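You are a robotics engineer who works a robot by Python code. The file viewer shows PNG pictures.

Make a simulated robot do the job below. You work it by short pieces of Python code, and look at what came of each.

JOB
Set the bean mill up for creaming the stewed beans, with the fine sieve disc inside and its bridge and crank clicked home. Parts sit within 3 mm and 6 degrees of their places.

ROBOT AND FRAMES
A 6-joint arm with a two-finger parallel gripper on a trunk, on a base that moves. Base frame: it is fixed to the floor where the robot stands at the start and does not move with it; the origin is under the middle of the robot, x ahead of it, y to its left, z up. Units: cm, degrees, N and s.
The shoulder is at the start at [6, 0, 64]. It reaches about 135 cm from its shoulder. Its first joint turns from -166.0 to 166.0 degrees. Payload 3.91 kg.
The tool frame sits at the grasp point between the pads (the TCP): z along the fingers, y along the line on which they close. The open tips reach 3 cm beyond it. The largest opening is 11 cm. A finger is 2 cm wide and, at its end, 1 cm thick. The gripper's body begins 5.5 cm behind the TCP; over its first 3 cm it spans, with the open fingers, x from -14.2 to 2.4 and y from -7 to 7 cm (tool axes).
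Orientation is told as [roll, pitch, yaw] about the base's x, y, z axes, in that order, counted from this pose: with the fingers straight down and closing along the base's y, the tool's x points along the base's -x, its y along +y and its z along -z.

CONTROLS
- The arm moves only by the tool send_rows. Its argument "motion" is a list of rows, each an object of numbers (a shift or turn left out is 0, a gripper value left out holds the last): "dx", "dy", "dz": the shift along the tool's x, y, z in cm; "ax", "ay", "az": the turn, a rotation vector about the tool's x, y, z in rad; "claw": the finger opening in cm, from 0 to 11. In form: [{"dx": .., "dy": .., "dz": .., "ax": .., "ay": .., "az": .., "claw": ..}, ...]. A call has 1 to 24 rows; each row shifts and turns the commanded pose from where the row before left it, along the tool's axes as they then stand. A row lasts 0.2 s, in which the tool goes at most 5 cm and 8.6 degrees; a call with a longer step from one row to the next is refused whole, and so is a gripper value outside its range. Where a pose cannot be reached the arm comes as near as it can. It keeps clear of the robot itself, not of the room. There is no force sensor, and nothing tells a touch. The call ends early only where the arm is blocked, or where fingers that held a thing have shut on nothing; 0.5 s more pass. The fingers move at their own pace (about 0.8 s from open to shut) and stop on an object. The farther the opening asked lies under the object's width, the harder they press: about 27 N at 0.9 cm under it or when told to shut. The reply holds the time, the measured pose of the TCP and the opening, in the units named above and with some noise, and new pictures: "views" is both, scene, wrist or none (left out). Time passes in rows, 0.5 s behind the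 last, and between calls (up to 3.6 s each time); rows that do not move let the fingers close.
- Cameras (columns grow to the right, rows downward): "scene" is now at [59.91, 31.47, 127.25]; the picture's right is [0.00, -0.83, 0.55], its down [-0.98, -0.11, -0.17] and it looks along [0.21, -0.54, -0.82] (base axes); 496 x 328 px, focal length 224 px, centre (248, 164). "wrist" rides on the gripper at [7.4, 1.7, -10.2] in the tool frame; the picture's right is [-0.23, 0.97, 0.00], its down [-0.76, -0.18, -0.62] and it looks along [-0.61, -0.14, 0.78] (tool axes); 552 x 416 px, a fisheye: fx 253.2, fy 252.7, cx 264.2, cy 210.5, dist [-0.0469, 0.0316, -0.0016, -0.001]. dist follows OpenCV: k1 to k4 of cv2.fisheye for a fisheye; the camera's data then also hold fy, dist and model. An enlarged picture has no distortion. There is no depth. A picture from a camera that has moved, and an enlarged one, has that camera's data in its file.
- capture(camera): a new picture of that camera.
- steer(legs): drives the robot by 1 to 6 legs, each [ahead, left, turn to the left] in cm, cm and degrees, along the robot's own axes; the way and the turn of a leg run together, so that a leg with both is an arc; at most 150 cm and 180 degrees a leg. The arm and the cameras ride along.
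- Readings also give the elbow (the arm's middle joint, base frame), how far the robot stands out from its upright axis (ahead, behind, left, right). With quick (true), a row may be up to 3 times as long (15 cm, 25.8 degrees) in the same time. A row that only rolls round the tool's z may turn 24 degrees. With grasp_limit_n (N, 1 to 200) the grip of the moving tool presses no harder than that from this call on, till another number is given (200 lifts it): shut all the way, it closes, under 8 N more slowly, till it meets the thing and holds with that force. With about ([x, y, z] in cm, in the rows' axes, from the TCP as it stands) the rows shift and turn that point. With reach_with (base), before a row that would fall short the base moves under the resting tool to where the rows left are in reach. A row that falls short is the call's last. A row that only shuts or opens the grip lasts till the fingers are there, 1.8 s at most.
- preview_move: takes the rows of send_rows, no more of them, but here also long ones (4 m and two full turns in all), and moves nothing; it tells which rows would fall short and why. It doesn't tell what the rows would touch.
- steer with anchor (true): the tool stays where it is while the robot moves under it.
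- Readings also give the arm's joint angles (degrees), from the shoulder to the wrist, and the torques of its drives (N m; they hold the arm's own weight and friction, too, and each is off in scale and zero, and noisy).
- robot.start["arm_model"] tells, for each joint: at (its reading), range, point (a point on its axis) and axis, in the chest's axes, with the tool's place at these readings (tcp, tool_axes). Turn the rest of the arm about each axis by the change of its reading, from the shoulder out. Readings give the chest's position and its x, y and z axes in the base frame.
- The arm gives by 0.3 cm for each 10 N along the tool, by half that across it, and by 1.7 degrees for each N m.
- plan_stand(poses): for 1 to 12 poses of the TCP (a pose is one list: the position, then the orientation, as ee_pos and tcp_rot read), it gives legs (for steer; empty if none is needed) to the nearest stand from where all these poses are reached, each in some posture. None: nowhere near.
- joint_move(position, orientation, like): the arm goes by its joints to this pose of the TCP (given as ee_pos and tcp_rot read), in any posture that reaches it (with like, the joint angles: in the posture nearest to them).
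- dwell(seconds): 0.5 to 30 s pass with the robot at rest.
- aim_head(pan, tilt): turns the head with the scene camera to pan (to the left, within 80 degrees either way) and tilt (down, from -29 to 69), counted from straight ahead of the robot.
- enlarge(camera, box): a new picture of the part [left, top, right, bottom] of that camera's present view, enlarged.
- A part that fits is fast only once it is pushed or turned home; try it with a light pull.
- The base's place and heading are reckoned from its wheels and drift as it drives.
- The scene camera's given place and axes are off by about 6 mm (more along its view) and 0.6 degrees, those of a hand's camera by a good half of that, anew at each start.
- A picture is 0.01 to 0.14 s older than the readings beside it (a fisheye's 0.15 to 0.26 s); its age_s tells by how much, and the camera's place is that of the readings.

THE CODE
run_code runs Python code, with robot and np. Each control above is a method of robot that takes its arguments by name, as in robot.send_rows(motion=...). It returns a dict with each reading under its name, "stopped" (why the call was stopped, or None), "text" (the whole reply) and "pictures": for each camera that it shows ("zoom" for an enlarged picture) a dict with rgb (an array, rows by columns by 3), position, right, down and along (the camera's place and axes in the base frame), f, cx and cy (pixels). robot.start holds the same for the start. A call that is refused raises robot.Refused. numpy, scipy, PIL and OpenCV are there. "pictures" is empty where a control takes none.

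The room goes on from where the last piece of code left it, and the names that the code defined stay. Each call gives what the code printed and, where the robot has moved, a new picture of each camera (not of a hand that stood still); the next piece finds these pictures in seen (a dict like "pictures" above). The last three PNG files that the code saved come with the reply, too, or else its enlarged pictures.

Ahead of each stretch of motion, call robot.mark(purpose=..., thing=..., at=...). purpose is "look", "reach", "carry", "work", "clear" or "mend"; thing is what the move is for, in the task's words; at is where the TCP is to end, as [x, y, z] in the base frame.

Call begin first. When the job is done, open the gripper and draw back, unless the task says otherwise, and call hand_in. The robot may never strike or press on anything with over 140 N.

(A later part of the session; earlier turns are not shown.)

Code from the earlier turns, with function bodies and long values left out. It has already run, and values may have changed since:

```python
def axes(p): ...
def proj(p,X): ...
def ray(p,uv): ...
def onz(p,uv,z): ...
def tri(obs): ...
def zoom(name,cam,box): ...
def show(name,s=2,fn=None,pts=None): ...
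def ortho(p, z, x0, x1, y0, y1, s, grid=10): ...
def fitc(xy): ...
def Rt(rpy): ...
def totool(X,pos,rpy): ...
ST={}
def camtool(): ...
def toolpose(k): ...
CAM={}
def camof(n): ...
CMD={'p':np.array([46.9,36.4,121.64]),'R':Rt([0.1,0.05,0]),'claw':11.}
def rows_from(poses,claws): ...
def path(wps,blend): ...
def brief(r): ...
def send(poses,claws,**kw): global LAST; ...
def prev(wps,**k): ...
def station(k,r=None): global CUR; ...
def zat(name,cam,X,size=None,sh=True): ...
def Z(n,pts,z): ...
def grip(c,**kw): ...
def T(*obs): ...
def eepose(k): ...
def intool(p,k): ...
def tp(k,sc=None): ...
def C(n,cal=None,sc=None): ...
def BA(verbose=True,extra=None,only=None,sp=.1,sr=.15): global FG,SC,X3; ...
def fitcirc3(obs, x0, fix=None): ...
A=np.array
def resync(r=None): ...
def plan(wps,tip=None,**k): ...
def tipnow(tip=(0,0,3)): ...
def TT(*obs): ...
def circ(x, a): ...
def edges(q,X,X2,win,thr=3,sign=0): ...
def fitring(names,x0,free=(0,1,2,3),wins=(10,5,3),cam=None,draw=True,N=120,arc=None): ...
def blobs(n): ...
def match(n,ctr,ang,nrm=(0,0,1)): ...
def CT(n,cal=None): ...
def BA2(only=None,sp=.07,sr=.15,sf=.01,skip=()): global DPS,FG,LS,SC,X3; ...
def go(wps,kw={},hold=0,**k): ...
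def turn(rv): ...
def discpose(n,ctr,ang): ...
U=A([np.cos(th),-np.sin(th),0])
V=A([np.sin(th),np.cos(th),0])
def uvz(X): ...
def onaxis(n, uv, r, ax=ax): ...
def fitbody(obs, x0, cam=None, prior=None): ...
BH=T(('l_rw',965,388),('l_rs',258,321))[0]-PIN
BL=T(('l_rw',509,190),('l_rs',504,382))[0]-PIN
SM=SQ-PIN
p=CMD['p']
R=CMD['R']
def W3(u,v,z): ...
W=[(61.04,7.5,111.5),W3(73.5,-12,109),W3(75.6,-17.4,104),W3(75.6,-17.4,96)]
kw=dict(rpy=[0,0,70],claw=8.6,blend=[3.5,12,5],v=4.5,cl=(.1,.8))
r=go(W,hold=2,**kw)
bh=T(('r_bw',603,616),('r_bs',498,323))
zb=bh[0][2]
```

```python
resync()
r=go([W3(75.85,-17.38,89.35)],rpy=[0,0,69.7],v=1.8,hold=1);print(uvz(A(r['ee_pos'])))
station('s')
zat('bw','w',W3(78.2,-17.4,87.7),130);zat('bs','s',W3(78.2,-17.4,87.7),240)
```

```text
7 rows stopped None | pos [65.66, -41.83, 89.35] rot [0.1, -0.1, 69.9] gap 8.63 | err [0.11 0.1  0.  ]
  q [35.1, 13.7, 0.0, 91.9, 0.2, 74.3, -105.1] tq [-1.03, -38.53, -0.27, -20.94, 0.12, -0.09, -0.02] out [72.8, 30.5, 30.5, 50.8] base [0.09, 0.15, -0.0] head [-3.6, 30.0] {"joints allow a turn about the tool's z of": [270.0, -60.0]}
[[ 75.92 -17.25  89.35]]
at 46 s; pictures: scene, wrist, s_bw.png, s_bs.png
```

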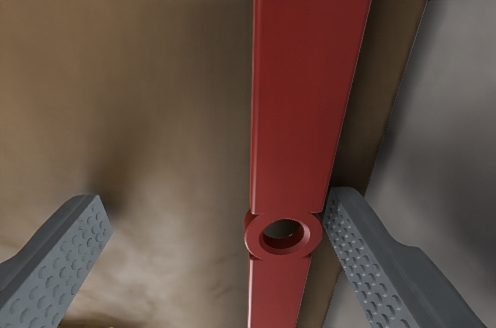

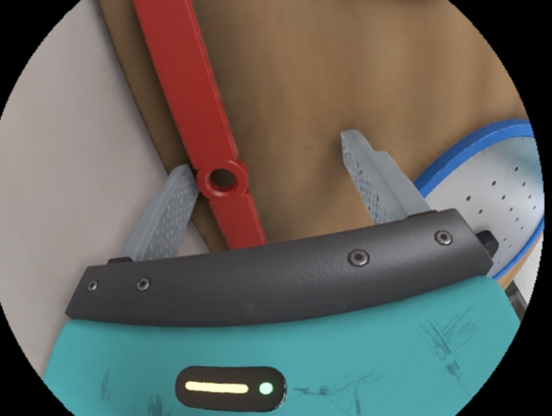

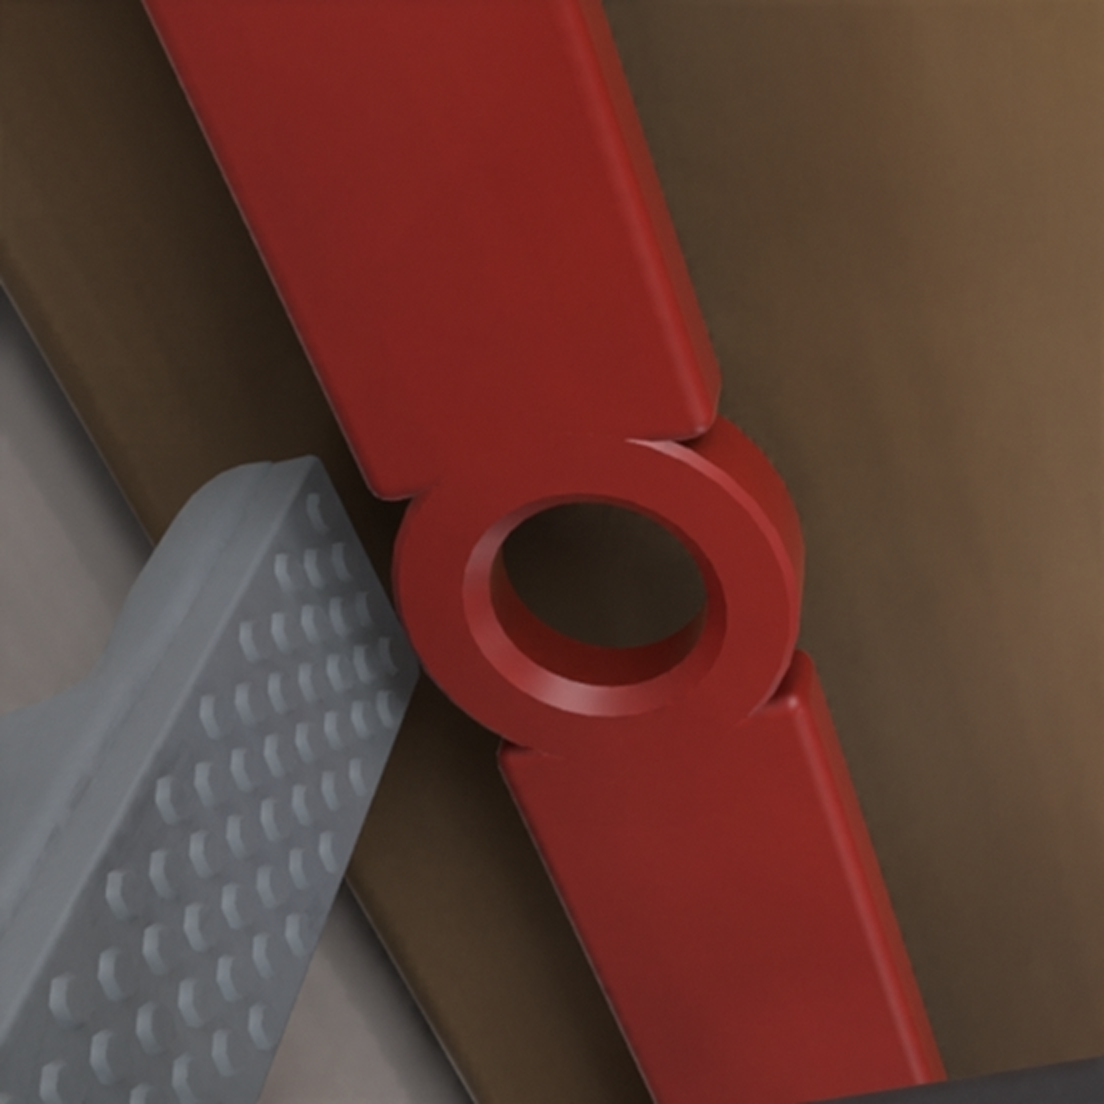

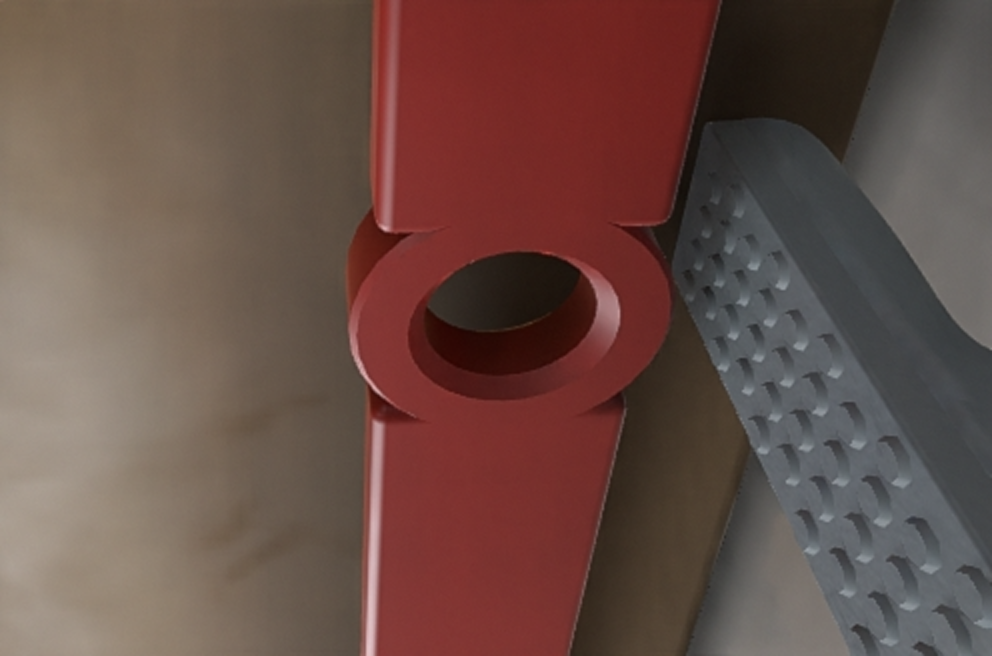

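```python
print(TT(('s_bw',595,607),('s_bs',514,328)))
p=CMD['p'];R=CMD['R']
r=send([(p,R)]*6,[7.4,6.2,5.0,3.8,2.9,0])
station('t')
zat('bw','w',(267,170),130);zat('bs','s',(217,230),240)
```

```text
(array([ 0.07, -2.38,  1.61]), [0.04, 0.04])
6 rows stopped None | pos [65.63, -41.78, 89.36] rot [-0.2, 0.0, 69.9] gap 2.72 | err [0.08 0.15 0.01]
  q [35.1, 13.6, 0.0, 92.1, 0.0, 74.1, -105.0] tq [-1.05, -38.58, 0.05, -21.61, 0.18, 0.02, -0.02] out [72.7, 30.5, 30.5, 50.7] base [0.09, 0.15, -0.0] head [-3.6, 30.0] {"joints allow a turn about the tool's z of": [270.0, -60.0]}
at 48 s; pictures: scene, wrist, t_bw.png, t_bs.png
```

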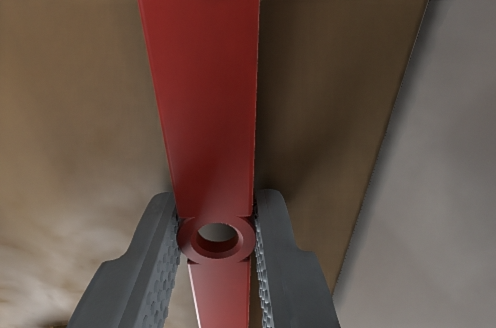

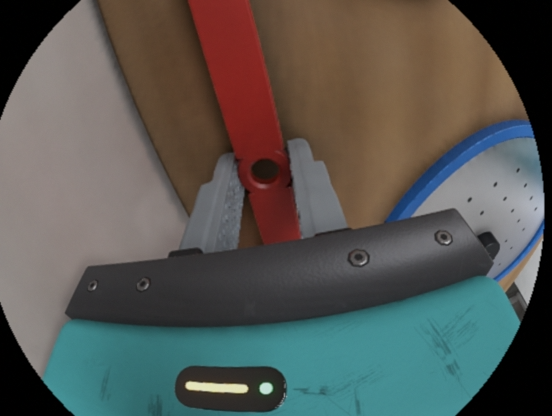

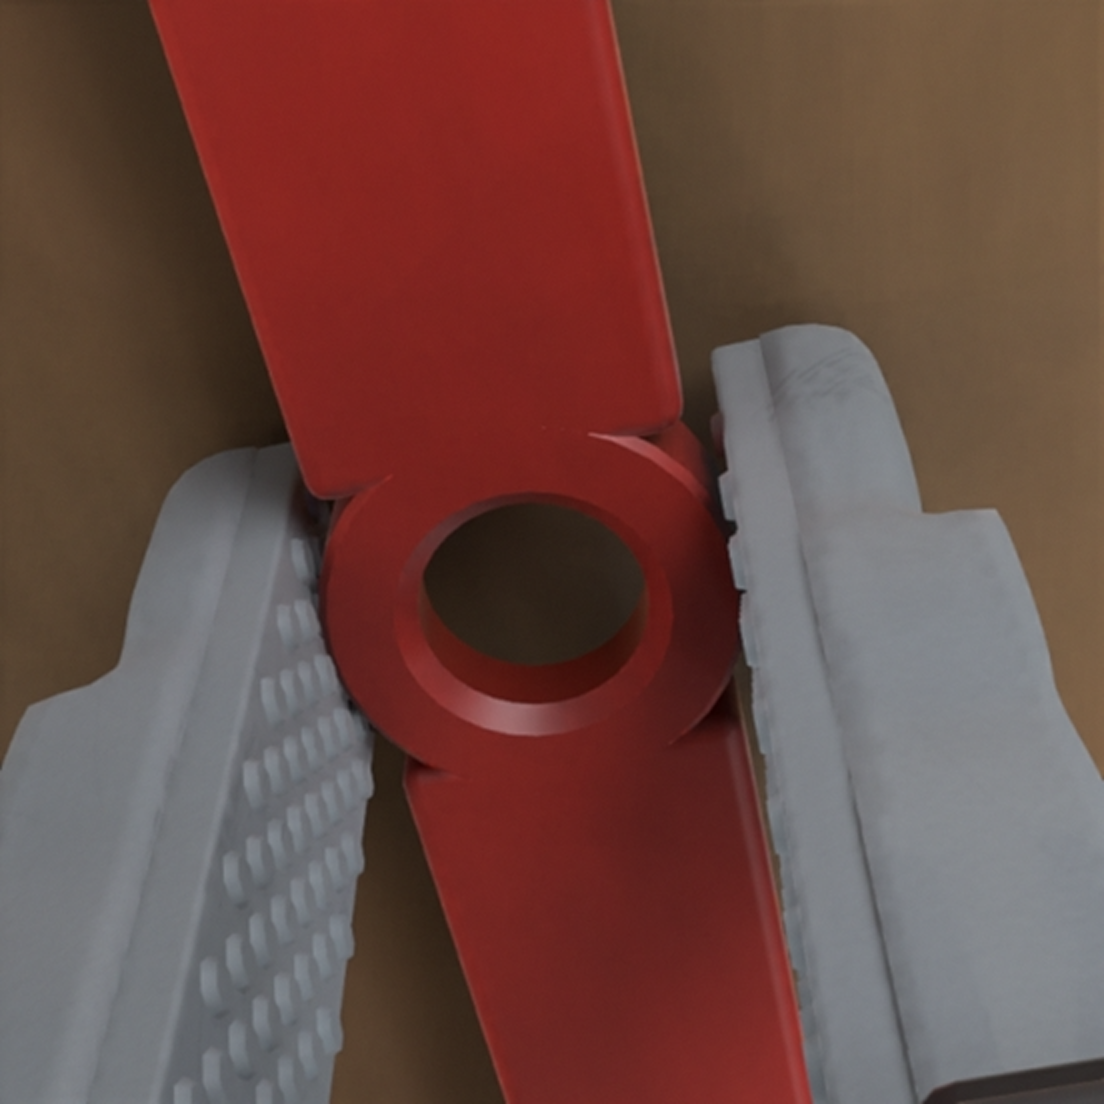

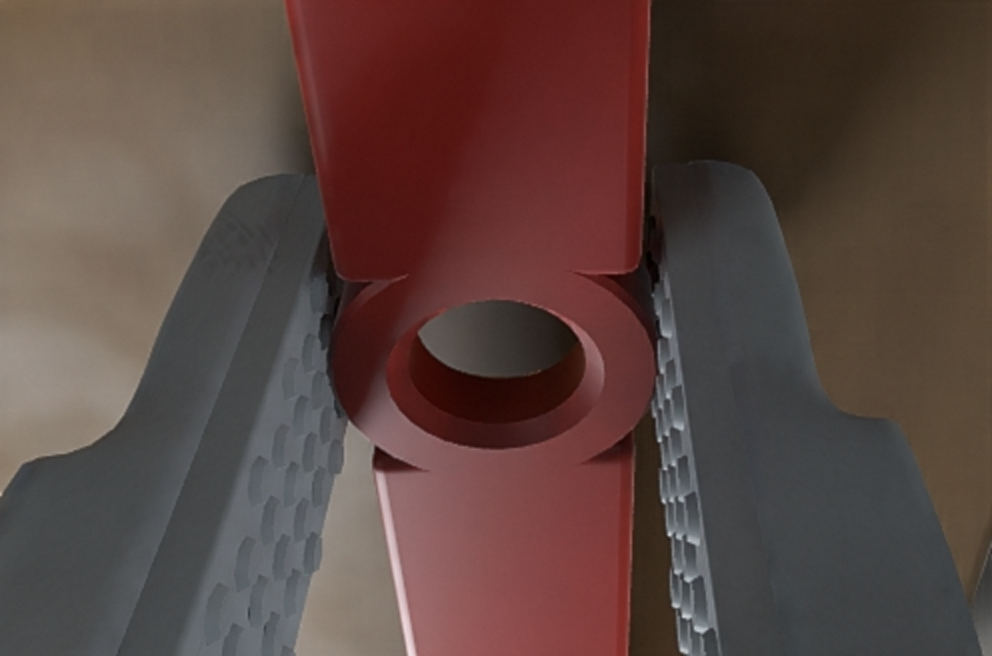

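```python
def ZT(n,pts,z): return onz(CT(n),A(pts,float)/2,z)
BT=TT(('t_bw',534,614),('t_bs',496,374));print(BT);BT=BT[0]
e1=ZT('t_w',[(378,0),(470,310),(524,487)],1.7);e2=ZT('t_s',[(522,0),(500,655)],1.7);e3=ZT('t_s',[(276,0),(396,655)],1.7)
print(e1,e2,e3,ZT('t_bw',[(149,0),(307,487),(405,778),(508,1103)],1.7))
xq=fitbody([(SM[0],'q_rw',465,973),(SM[1],'q_rw',559,956),(SM[2],'q_rw',584,1027),(SM[3],'q_rw',490,1042),(BH,'q_rw',892,334),(BL,'q_rw',427,137)],[61,7.5,95.8,0,0,0])
print('shaft top',xq[:3]+turn(xq[3:])@SM.mean(0))
yw=np.mean([np.degrees(np.polyfit(e[:,0],e[:,1],1)[0]) for e in(e1,e2,e3)]);print('bar in tool',yw)
resync()
# tool z points down, so a positive angle in the tool is a negative yaw in the base
W=[W3(74.3,-17.2,101),W3(66,-3,111),(61.12,7.42,110.6),(61.12,7.42,107.8)];kw=dict(tip=BT,rpy=[0,0,70.3+yw],blend=[8,8,2.5],v=4.0)
prev(W,**kw)
robot.mark(purpose='carry',thing='bridge',at=[61.12,7.45,105.3])
r=go(W,hold=2,**kw);print(tipnow(BT))
station('u')
zat('bw','w',(267,170),130);zat('bs','s',(217,230),240);show('u_w')
```

```text
(array([ 0.08, -0.01,  1.6 ]), [0.03, 0.03])
[[ 9.3  -1.03  1.7 ]
 [ 1.4  -1.2   1.7 ]
 [-4.95 -1.4   1.7 ]] [[-6.77 -1.34  1.7 ]
 [ 6.52 -1.29  1.7 ]] [[-6.74  1.11  1.7 ]
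 [ 6.21  1.25  1.7 ]] [[ 4.18 -1.14  1.7 ]
 [ 1.24 -1.18  1.7 ]
 [-1.05 -1.18  1.7 ]
 [-4.31 -1.25  1.7 ]]
body [61.05  7.48 96.08  0.   -0.14  0.27] res [0.01 0.01 0.02 0.01 0.01 0.01]
shaft top [ 61.02   7.49 105.83]
bar in tool 0.7696539034188504
19 every row is in reach
21 rows stopped None | pos [61.13, 7.44, 109.59] rot [-0.1, 0.1, 70.8] gap 2.72 | err [-0.   -0.06  0.19]
  q [-7.7, -3.7, 0.0, 91.4, -0.1, 92.0, -63.1] tq [-0.48, -21.53, 0.07, -21.18, 0.02, -0.15, -0.06] out [68.2, 30.5, 30.5, 30.5] base [0.09, 0.15, -0.0] head [-3.6, 30.0] {"joints allow a turn about the tool's z of": [230.0, -100.0]}
[ 61.12   7.35 107.99]
at 53 s; pictures: scene, wrist, u_bw.png, u_bs.png, u_w.png
```

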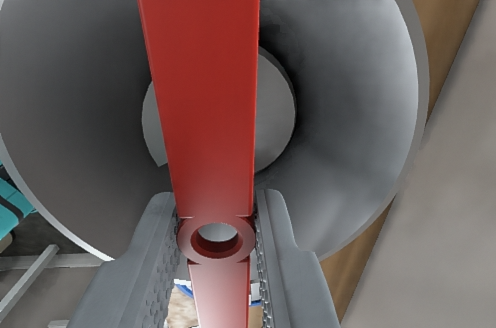

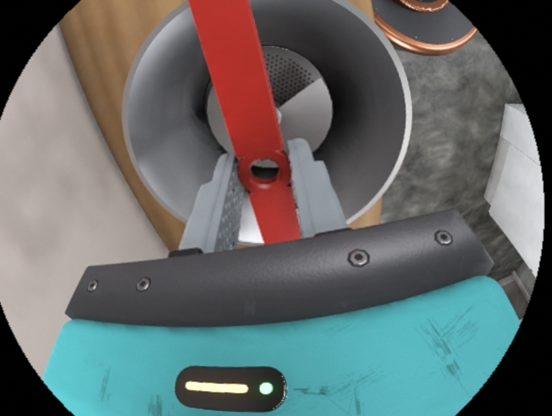

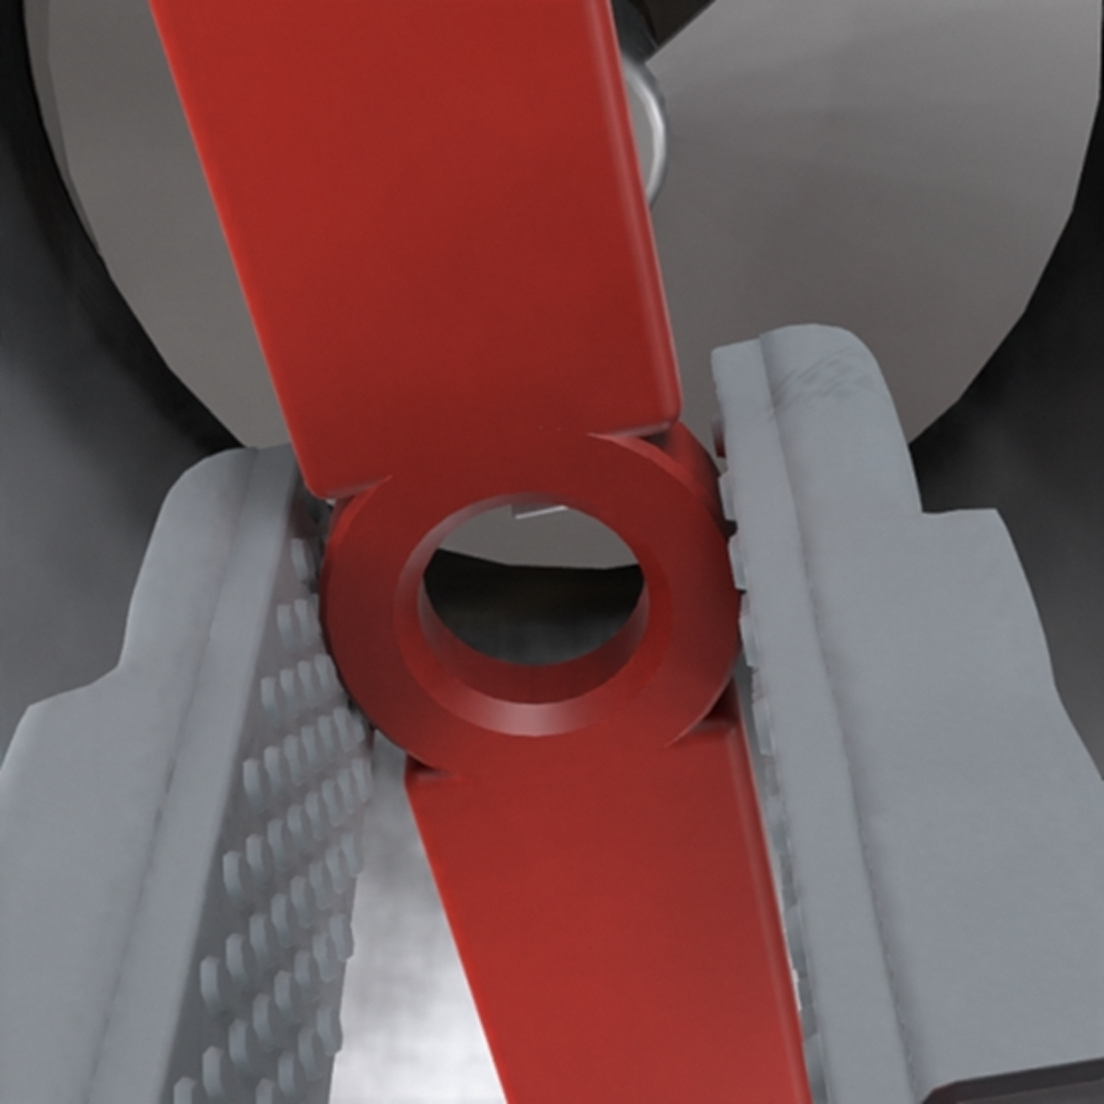

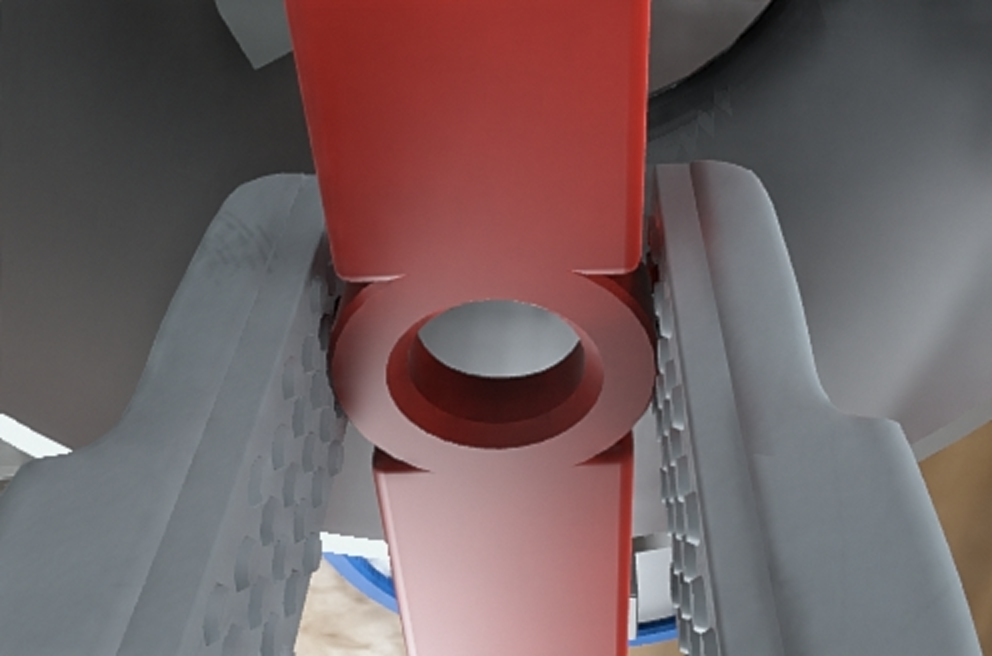

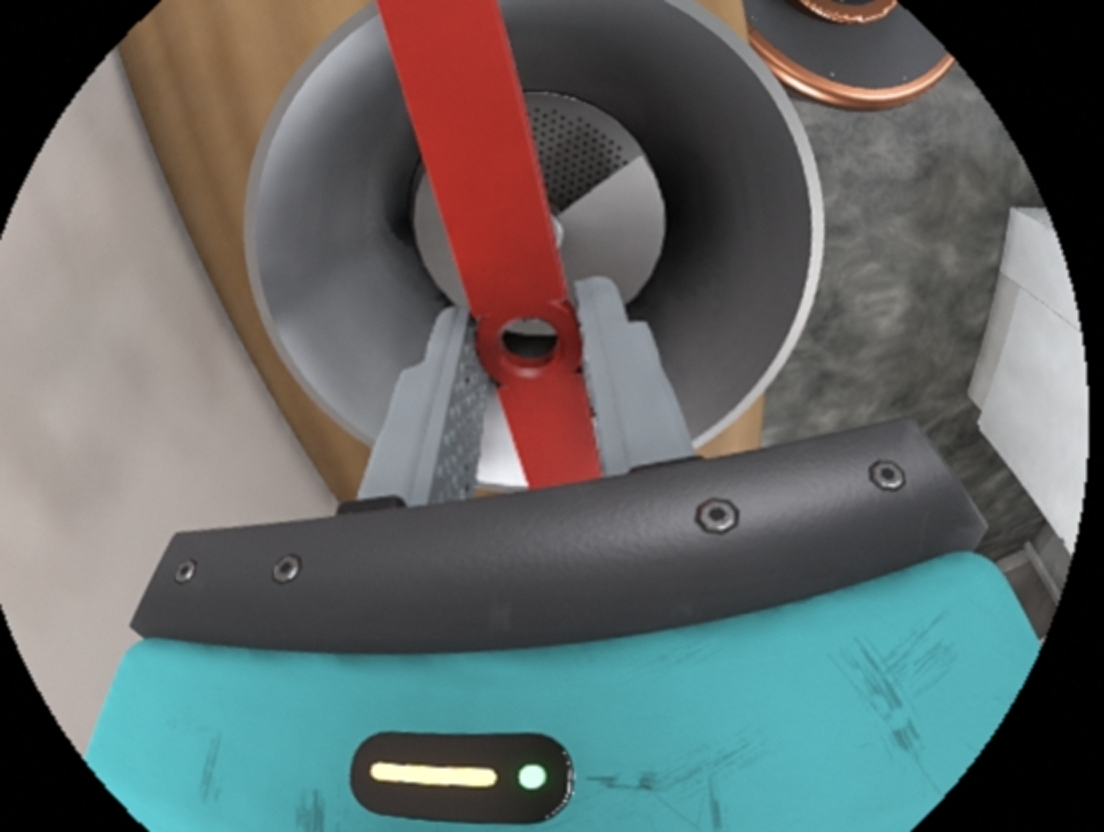

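```python
print('hole',uvz(tipnow(BT)))
for z in [105.6,105.8]: print('shaft',uvz(Z('u_bw',[(515,518)],z)[0]-(SM[3]-SM.mean(0))))
zat('dw','w',(285,80),92,False);X,_=discpose('u_dw',(61.1,7.5,95.4),-7.9);print(uvz(X))
zat('w1','w',(267,125),300,False)
xi=fitring(['u_w1','u_s'],[61.08,7.42,102.9,10.28],wins=(3,2,2),draw=False,N=240);print(uvz(xi[:3]))
xo=fitring(['u_w1','u_s'],[xi[0],xi[1],xi[2],xi[3]+.51],wins=(3,2,2),N=240);print(uvz(xo[:3]))
zat('seat','s',(225,295),110)
show('u_seat',2,pts=proj(C('u_seat'),[X3[k] for k in ['s2a','s2b','s2c','s2d']]))
```

```text
hole [[ 55.06  27.52 107.99]]
shaft [[ 54.91  27.6  105.61]]
shaft [[ 54.88  27.5  105.81]]
u_dw 78 77 [-0.5   0.05  0.15] 0.004
   [61.03  7.4  95.41] [-0.16 -0.58 -8.07] in tool [ 0.05  0.11 14.18] [0.06 0.5 ]
[[54.96 27.54 95.41]]
ring [61.082, 7.433, 102.809, 10.424] tilt [0. 0.] n 231 med 0.18
[[ 55.    27.59 102.81]]
ring [61.023, 7.353, 103.078, 10.772] tilt [0. 0.] n 271 med 0.07
[[ 54.97  27.49 103.08]]
at 53 s; pictures: u_w1.png, u_s.png, u_seat.png
```

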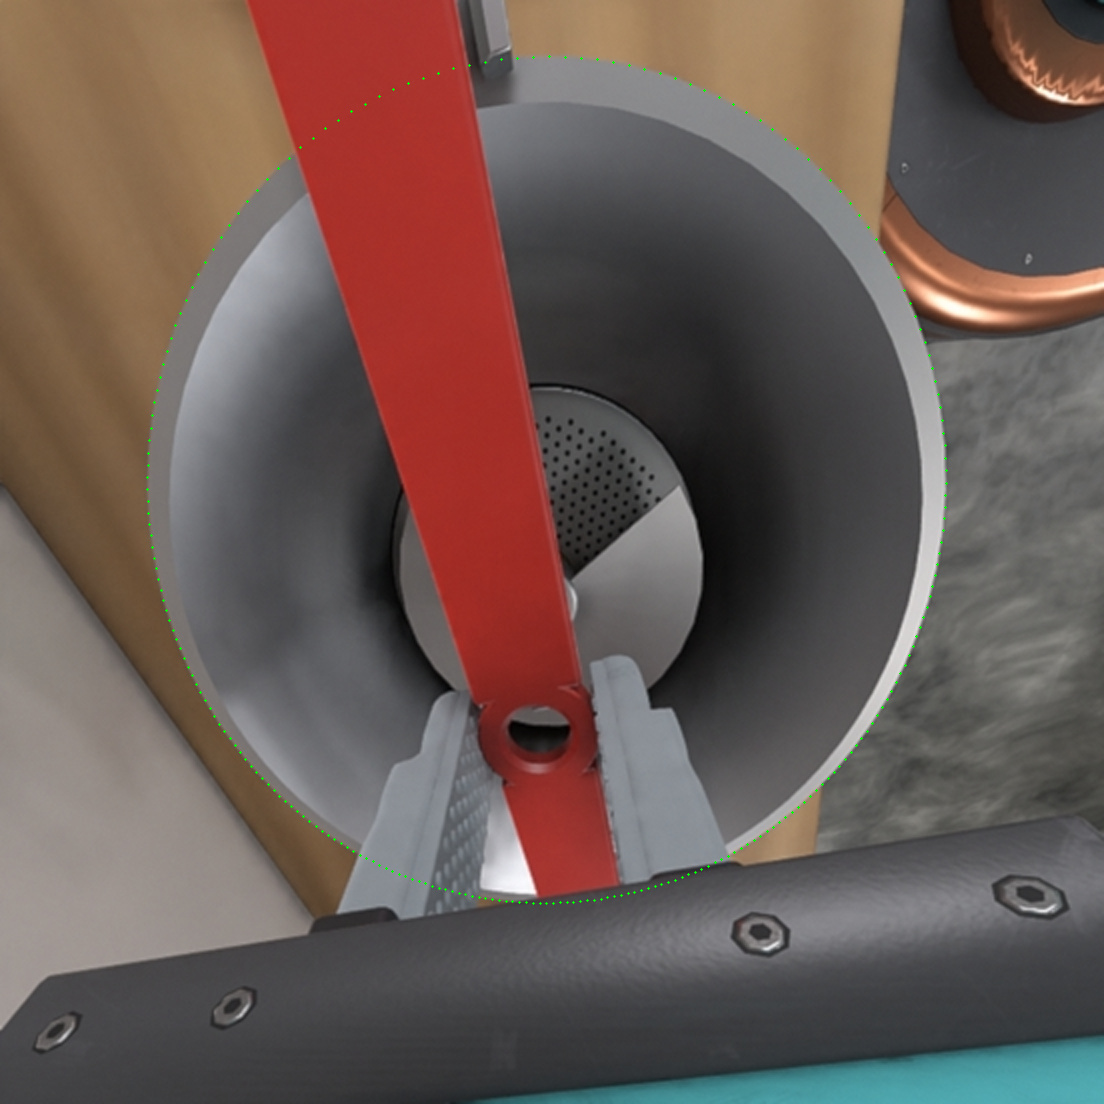

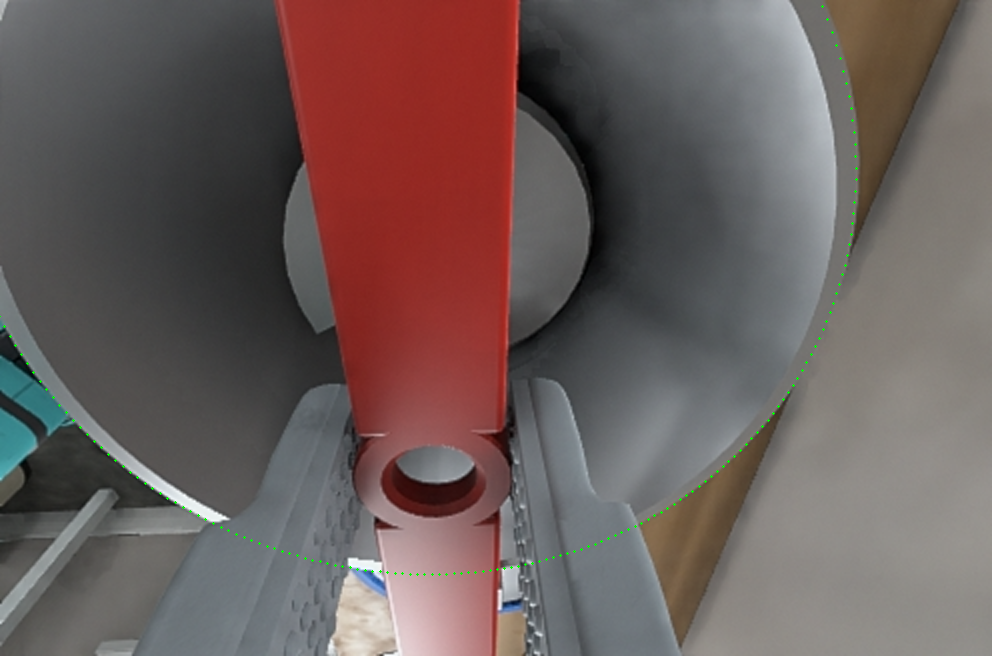

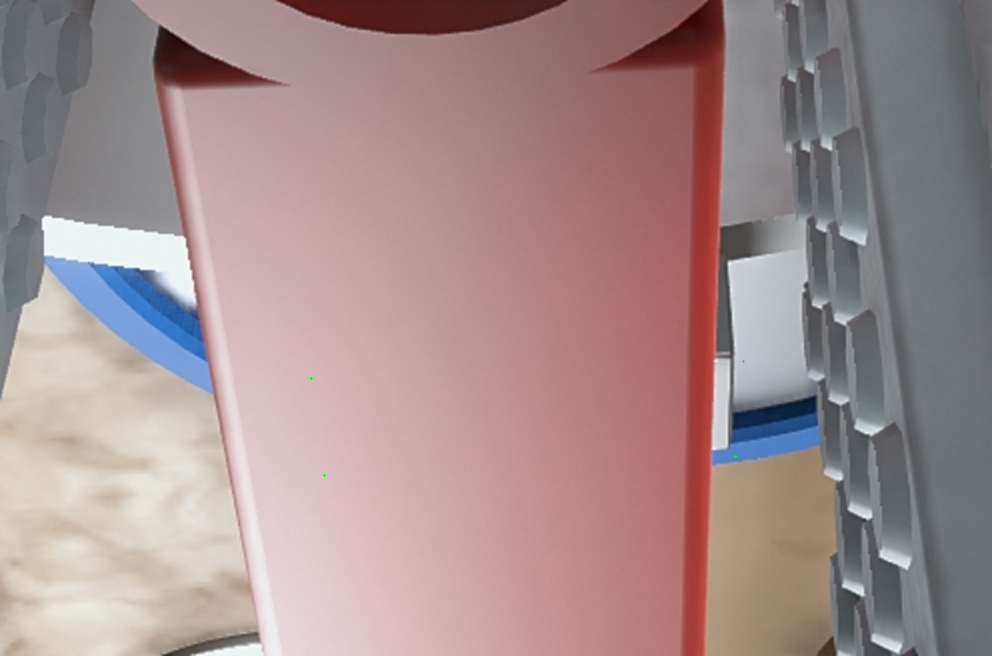

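```python
def zbox(name,cam,box,sh=True):
    n=CUR+'_'+name;zoom(n,'wrist' if cam=='w' else 'scene',box);ST[n]=CUR;CAM[n]=cam
    if sh: show(n)
    return n
zbox('end','w',[140,0,340,30])
print(uvz(Z('u_seat',[(734,353),(728,448)],104.05)))
```

```text
[[ 56.85  17.22 104.05]
 [ 56.84  15.81 104.05]]
at 53 s; pictures: u_end.png
```

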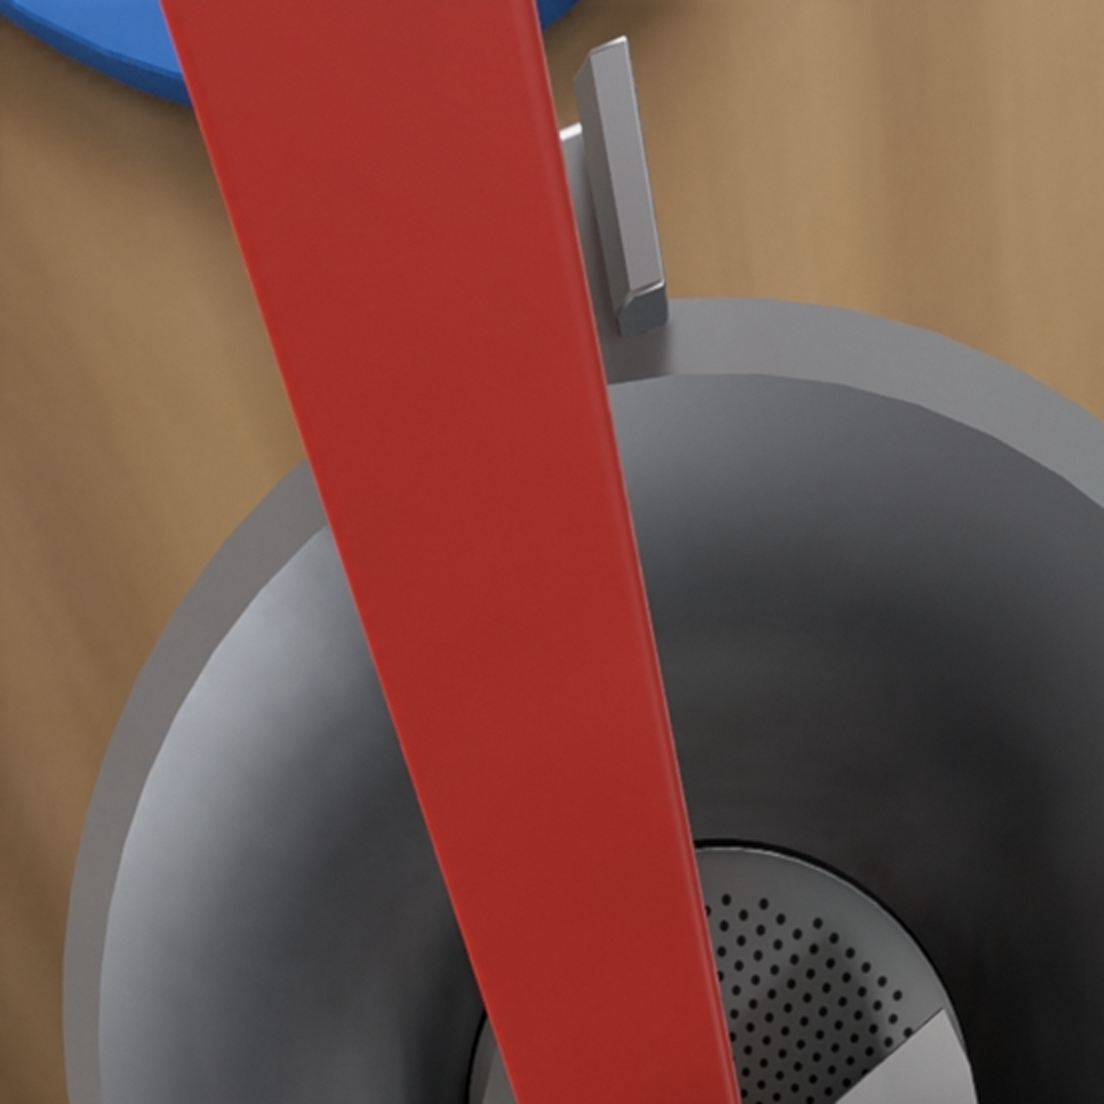

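```python
print('cheek top',uvz(Z('u_end',[(626,36),(665,281),(590,52),(627,292)],104.0)),'foot',uvz(Z('u_end',[(620,337),(667,323),(570,126)],103.0)))
for z in [107.85,107.95]:
    print('bar',uvz(Z('u_end',[(161,0),(538,0),(303,460),(607,385),(513,1103),(740,1103)],z)))
print('bar s',uvz(Z('u_s',[(276,0),(521,0),(396,655),(498,655)],107.9)))
print(ZT('u_end',[(161,0),(538,0),(303,460),(607,385),(513,1103),(740,1103)],1.7))
```

```text
cheek top [[ 53.13  15.63 104.  ]
 [ 53.13  17.01 104.  ]
 [ 53.47  15.64 104.  ]
 [ 53.52  16.99 104.  ]] foot [[ 53.68  16.98 103.  ]
 [ 53.16  17.01 103.  ]
 [ 53.79  15.61 103.  ]]
bar [[ 56.19  16.21 107.85]
 [ 53.75  16.79 107.85]
 [ 56.25  18.25 107.85]
 [ 53.77  18.44 107.85]
 [ 56.28  23.08 107.85]
 [ 53.81  23.64 107.85]]
bar [[ 56.16  16.25 107.95]
 [ 53.74  16.83 107.95]
 [ 56.23  18.28 107.95]
 [ 53.77  18.47 107.95]
 [ 56.26  23.06 107.95]
 [ 53.81  23.62 107.95]]
bar s [[ 53.89  34.33 107.9 ]
 [ 56.32  34.39 107.9 ]
 [ 53.85  21.39 107.9 ]
 [ 56.34  21.09 107.9 ]]
[[11.38 -1.03  1.7 ]
 [10.79  1.4   1.7 ]
 [ 9.35 -1.11  1.7 ]
 [ 9.14  1.35  1.7 ]
 [ 4.55 -1.18  1.7 ]
 [ 3.96  1.27  1.7 ]]
at 53 s; pictures: none, as the robot has not moved
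```

```python
resync()
r=go([W3(54.93,27.52,107.1),W3(54.93,27.52,105.75)],tip=BT,R=turn([0,0,.45])@CMD['R'],blend=.4,v=.6,hold=2,rot=(0,.5));print(uvz(tipnow(BT)))
station('v')
zat('bw','w',(267,170),130);zat('bs','s',(217,250),240);zbox('end','w',[140,0,340,30])
```

```text
8 rows stopped None | pos [61.13, 7.49, 107.33] rot [0.0, 0.0, 71.3] gap 2.72 | err [ 0.13  0.01 -0.02]
  q [-7.9, -3.9, 0.0, 94.0, -0.1, 89.7, -63.5] tq [-0.27, -21.84, -0.07, -21.35, 0.07, -0.2, -0.07] out [68.0, 30.5, 30.5, 30.5] base [0.09, 0.15, -0.0] head [-3.6, 30.0] {"joints allow a turn about the tool's z of": [230.0, -100.0]}
[[ 55.04  27.57 105.73]]
at 55 s; pictures: scene, wrist, v_bw.png, v_bs.png, v_end.png
```

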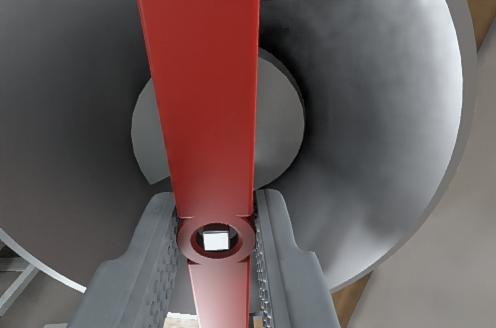

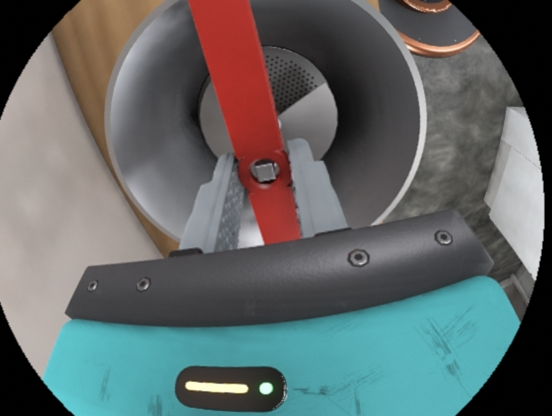

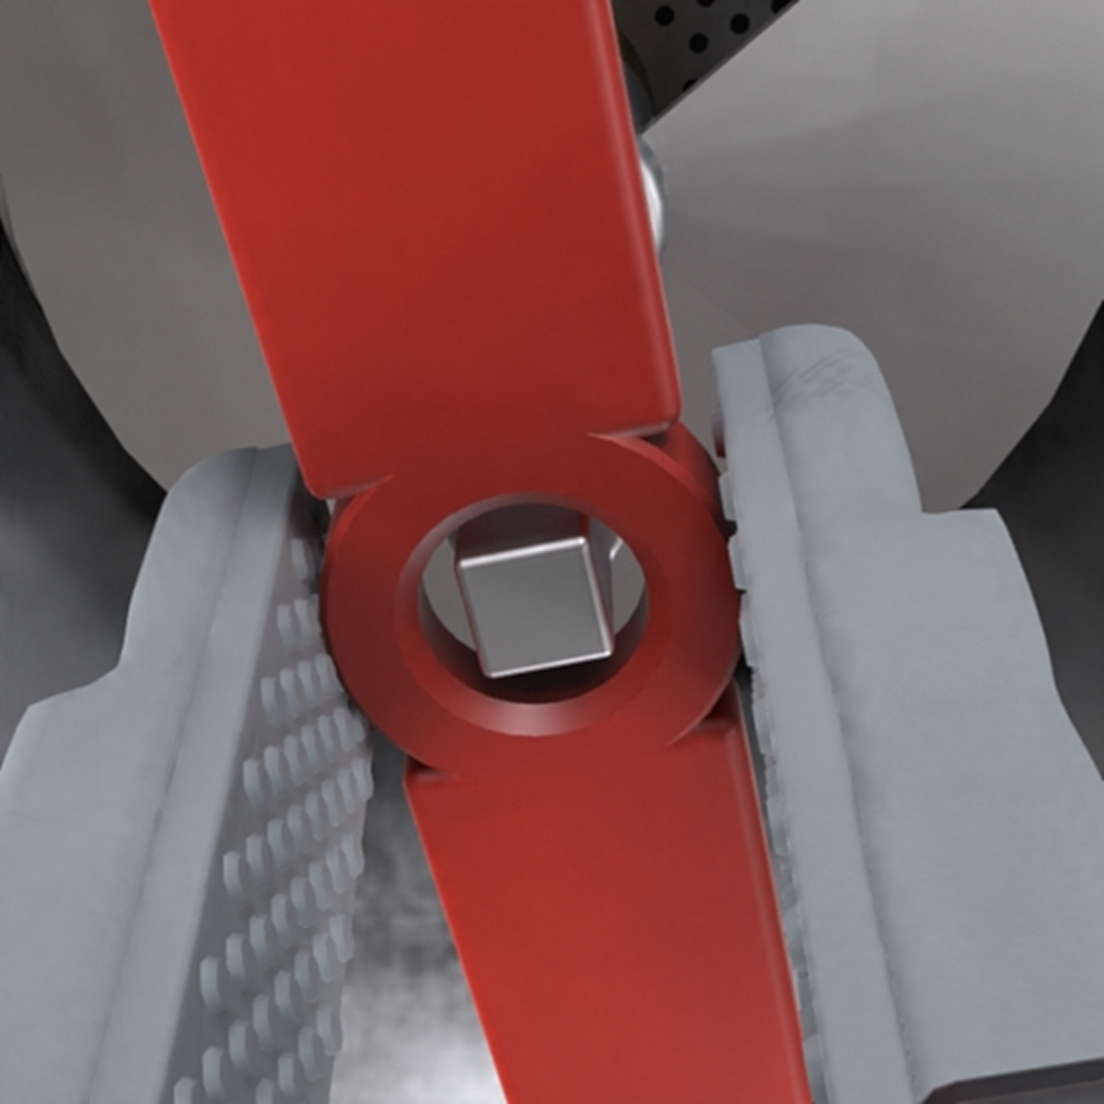

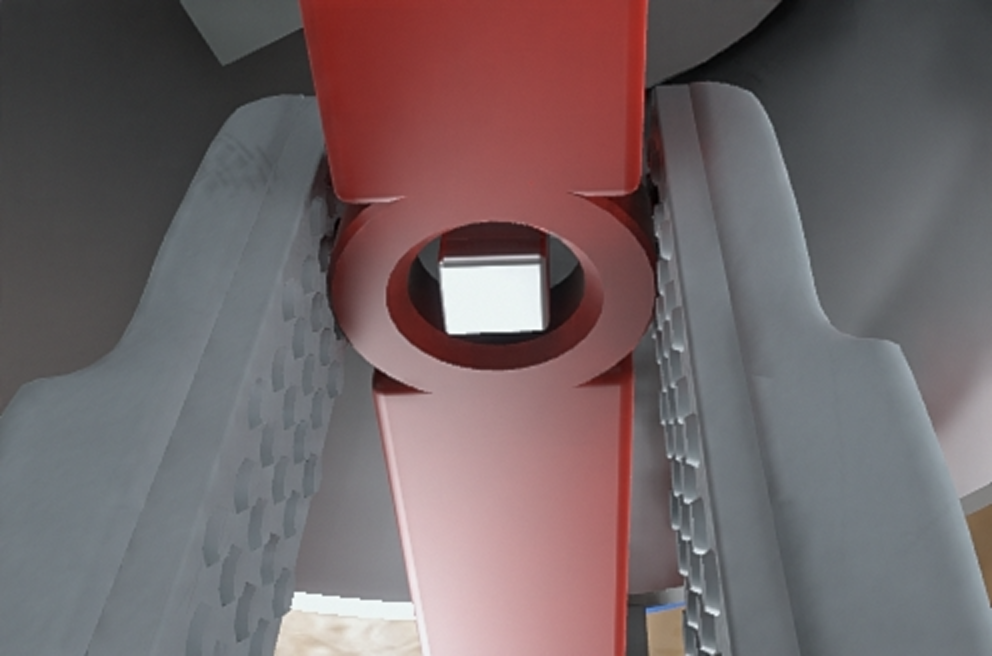

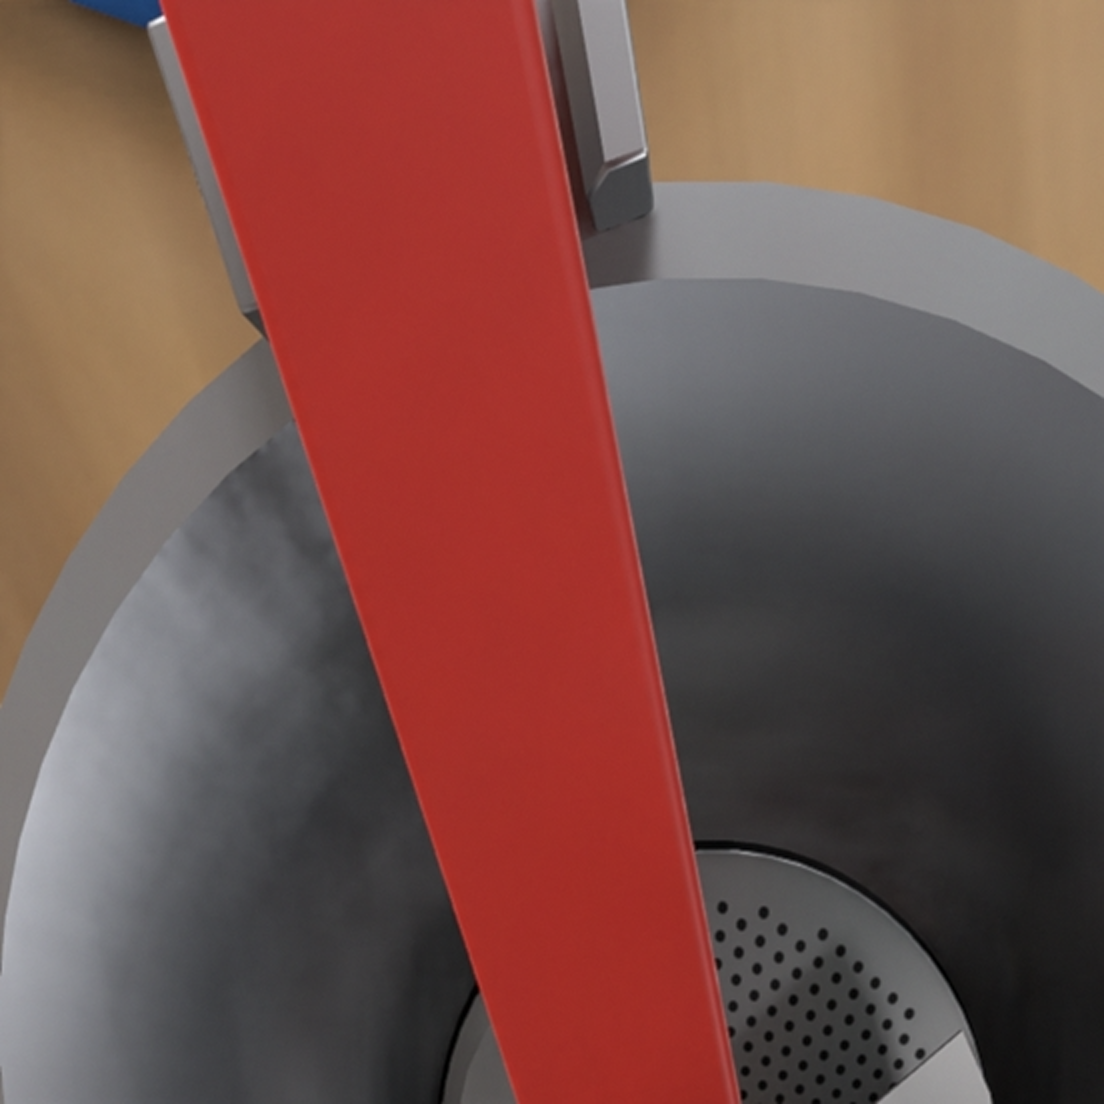

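```python
ck=uvz(Z('v_end',[(244,312),(649,150),(147,22)],104.0));br=uvz(Z('v_end',[(161,0),(538,0)],105.65));print(ck,br)
print('shaft',TT(('v_bw',535,607),('v_bs',493,297)),BT)
off=ck[:2,0].mean()-br[:,0].mean();print('off',off);assert abs(off)<.15
robot.mark(purpose='work',thing='bridge',at=[61.1,7.5,105.3])
r=go([CMD['p']+[0,0,-1.9]],v=.45,hold=2);print(uvz(tipnow(BT)))
station('w')
zat('bw','w',(267,170),130);zat('bs','s',(217,250),240);zbox('end','w',[60,0,400,20])
```

```text
[[ 56.8   17.04 104.  ]
 [ 53.21  17.03 104.  ]
 [ 56.81  15.64 104.  ]] [[ 56.25  16.3  105.65]
 [ 53.82  16.86 105.65]]
shaft (array([0.12, 0.01, 1.62]), [0.02, 0.02]) [ 0.08 -0.01  1.6 ]
off -0.02809180339133377
9 rows stopped None | pos [61.19, 7.44, 105.57] rot [0.0, 0.1, 71.3] gap 2.72 | err [ 0.19 -0.04  0.12]
  q [-7.8, -4.0, 0.0, 95.9, -0.1, 87.9, -63.5] tq [-0.35, -19.04, -0.06, -19.26, -0.08, -0.02, -0.07] out [68.0, 30.5, 30.5, 30.5] base [0.09, 0.15, -0.0] head [-3.6, 30.0] {"joints allow a turn about the tool's z of": [230.0, -100.0]}
[[ 55.12  27.54 103.97]]
at 57 s; pictures: scene, wrist, w_bw.png, w_bs.png, w_end.png
```

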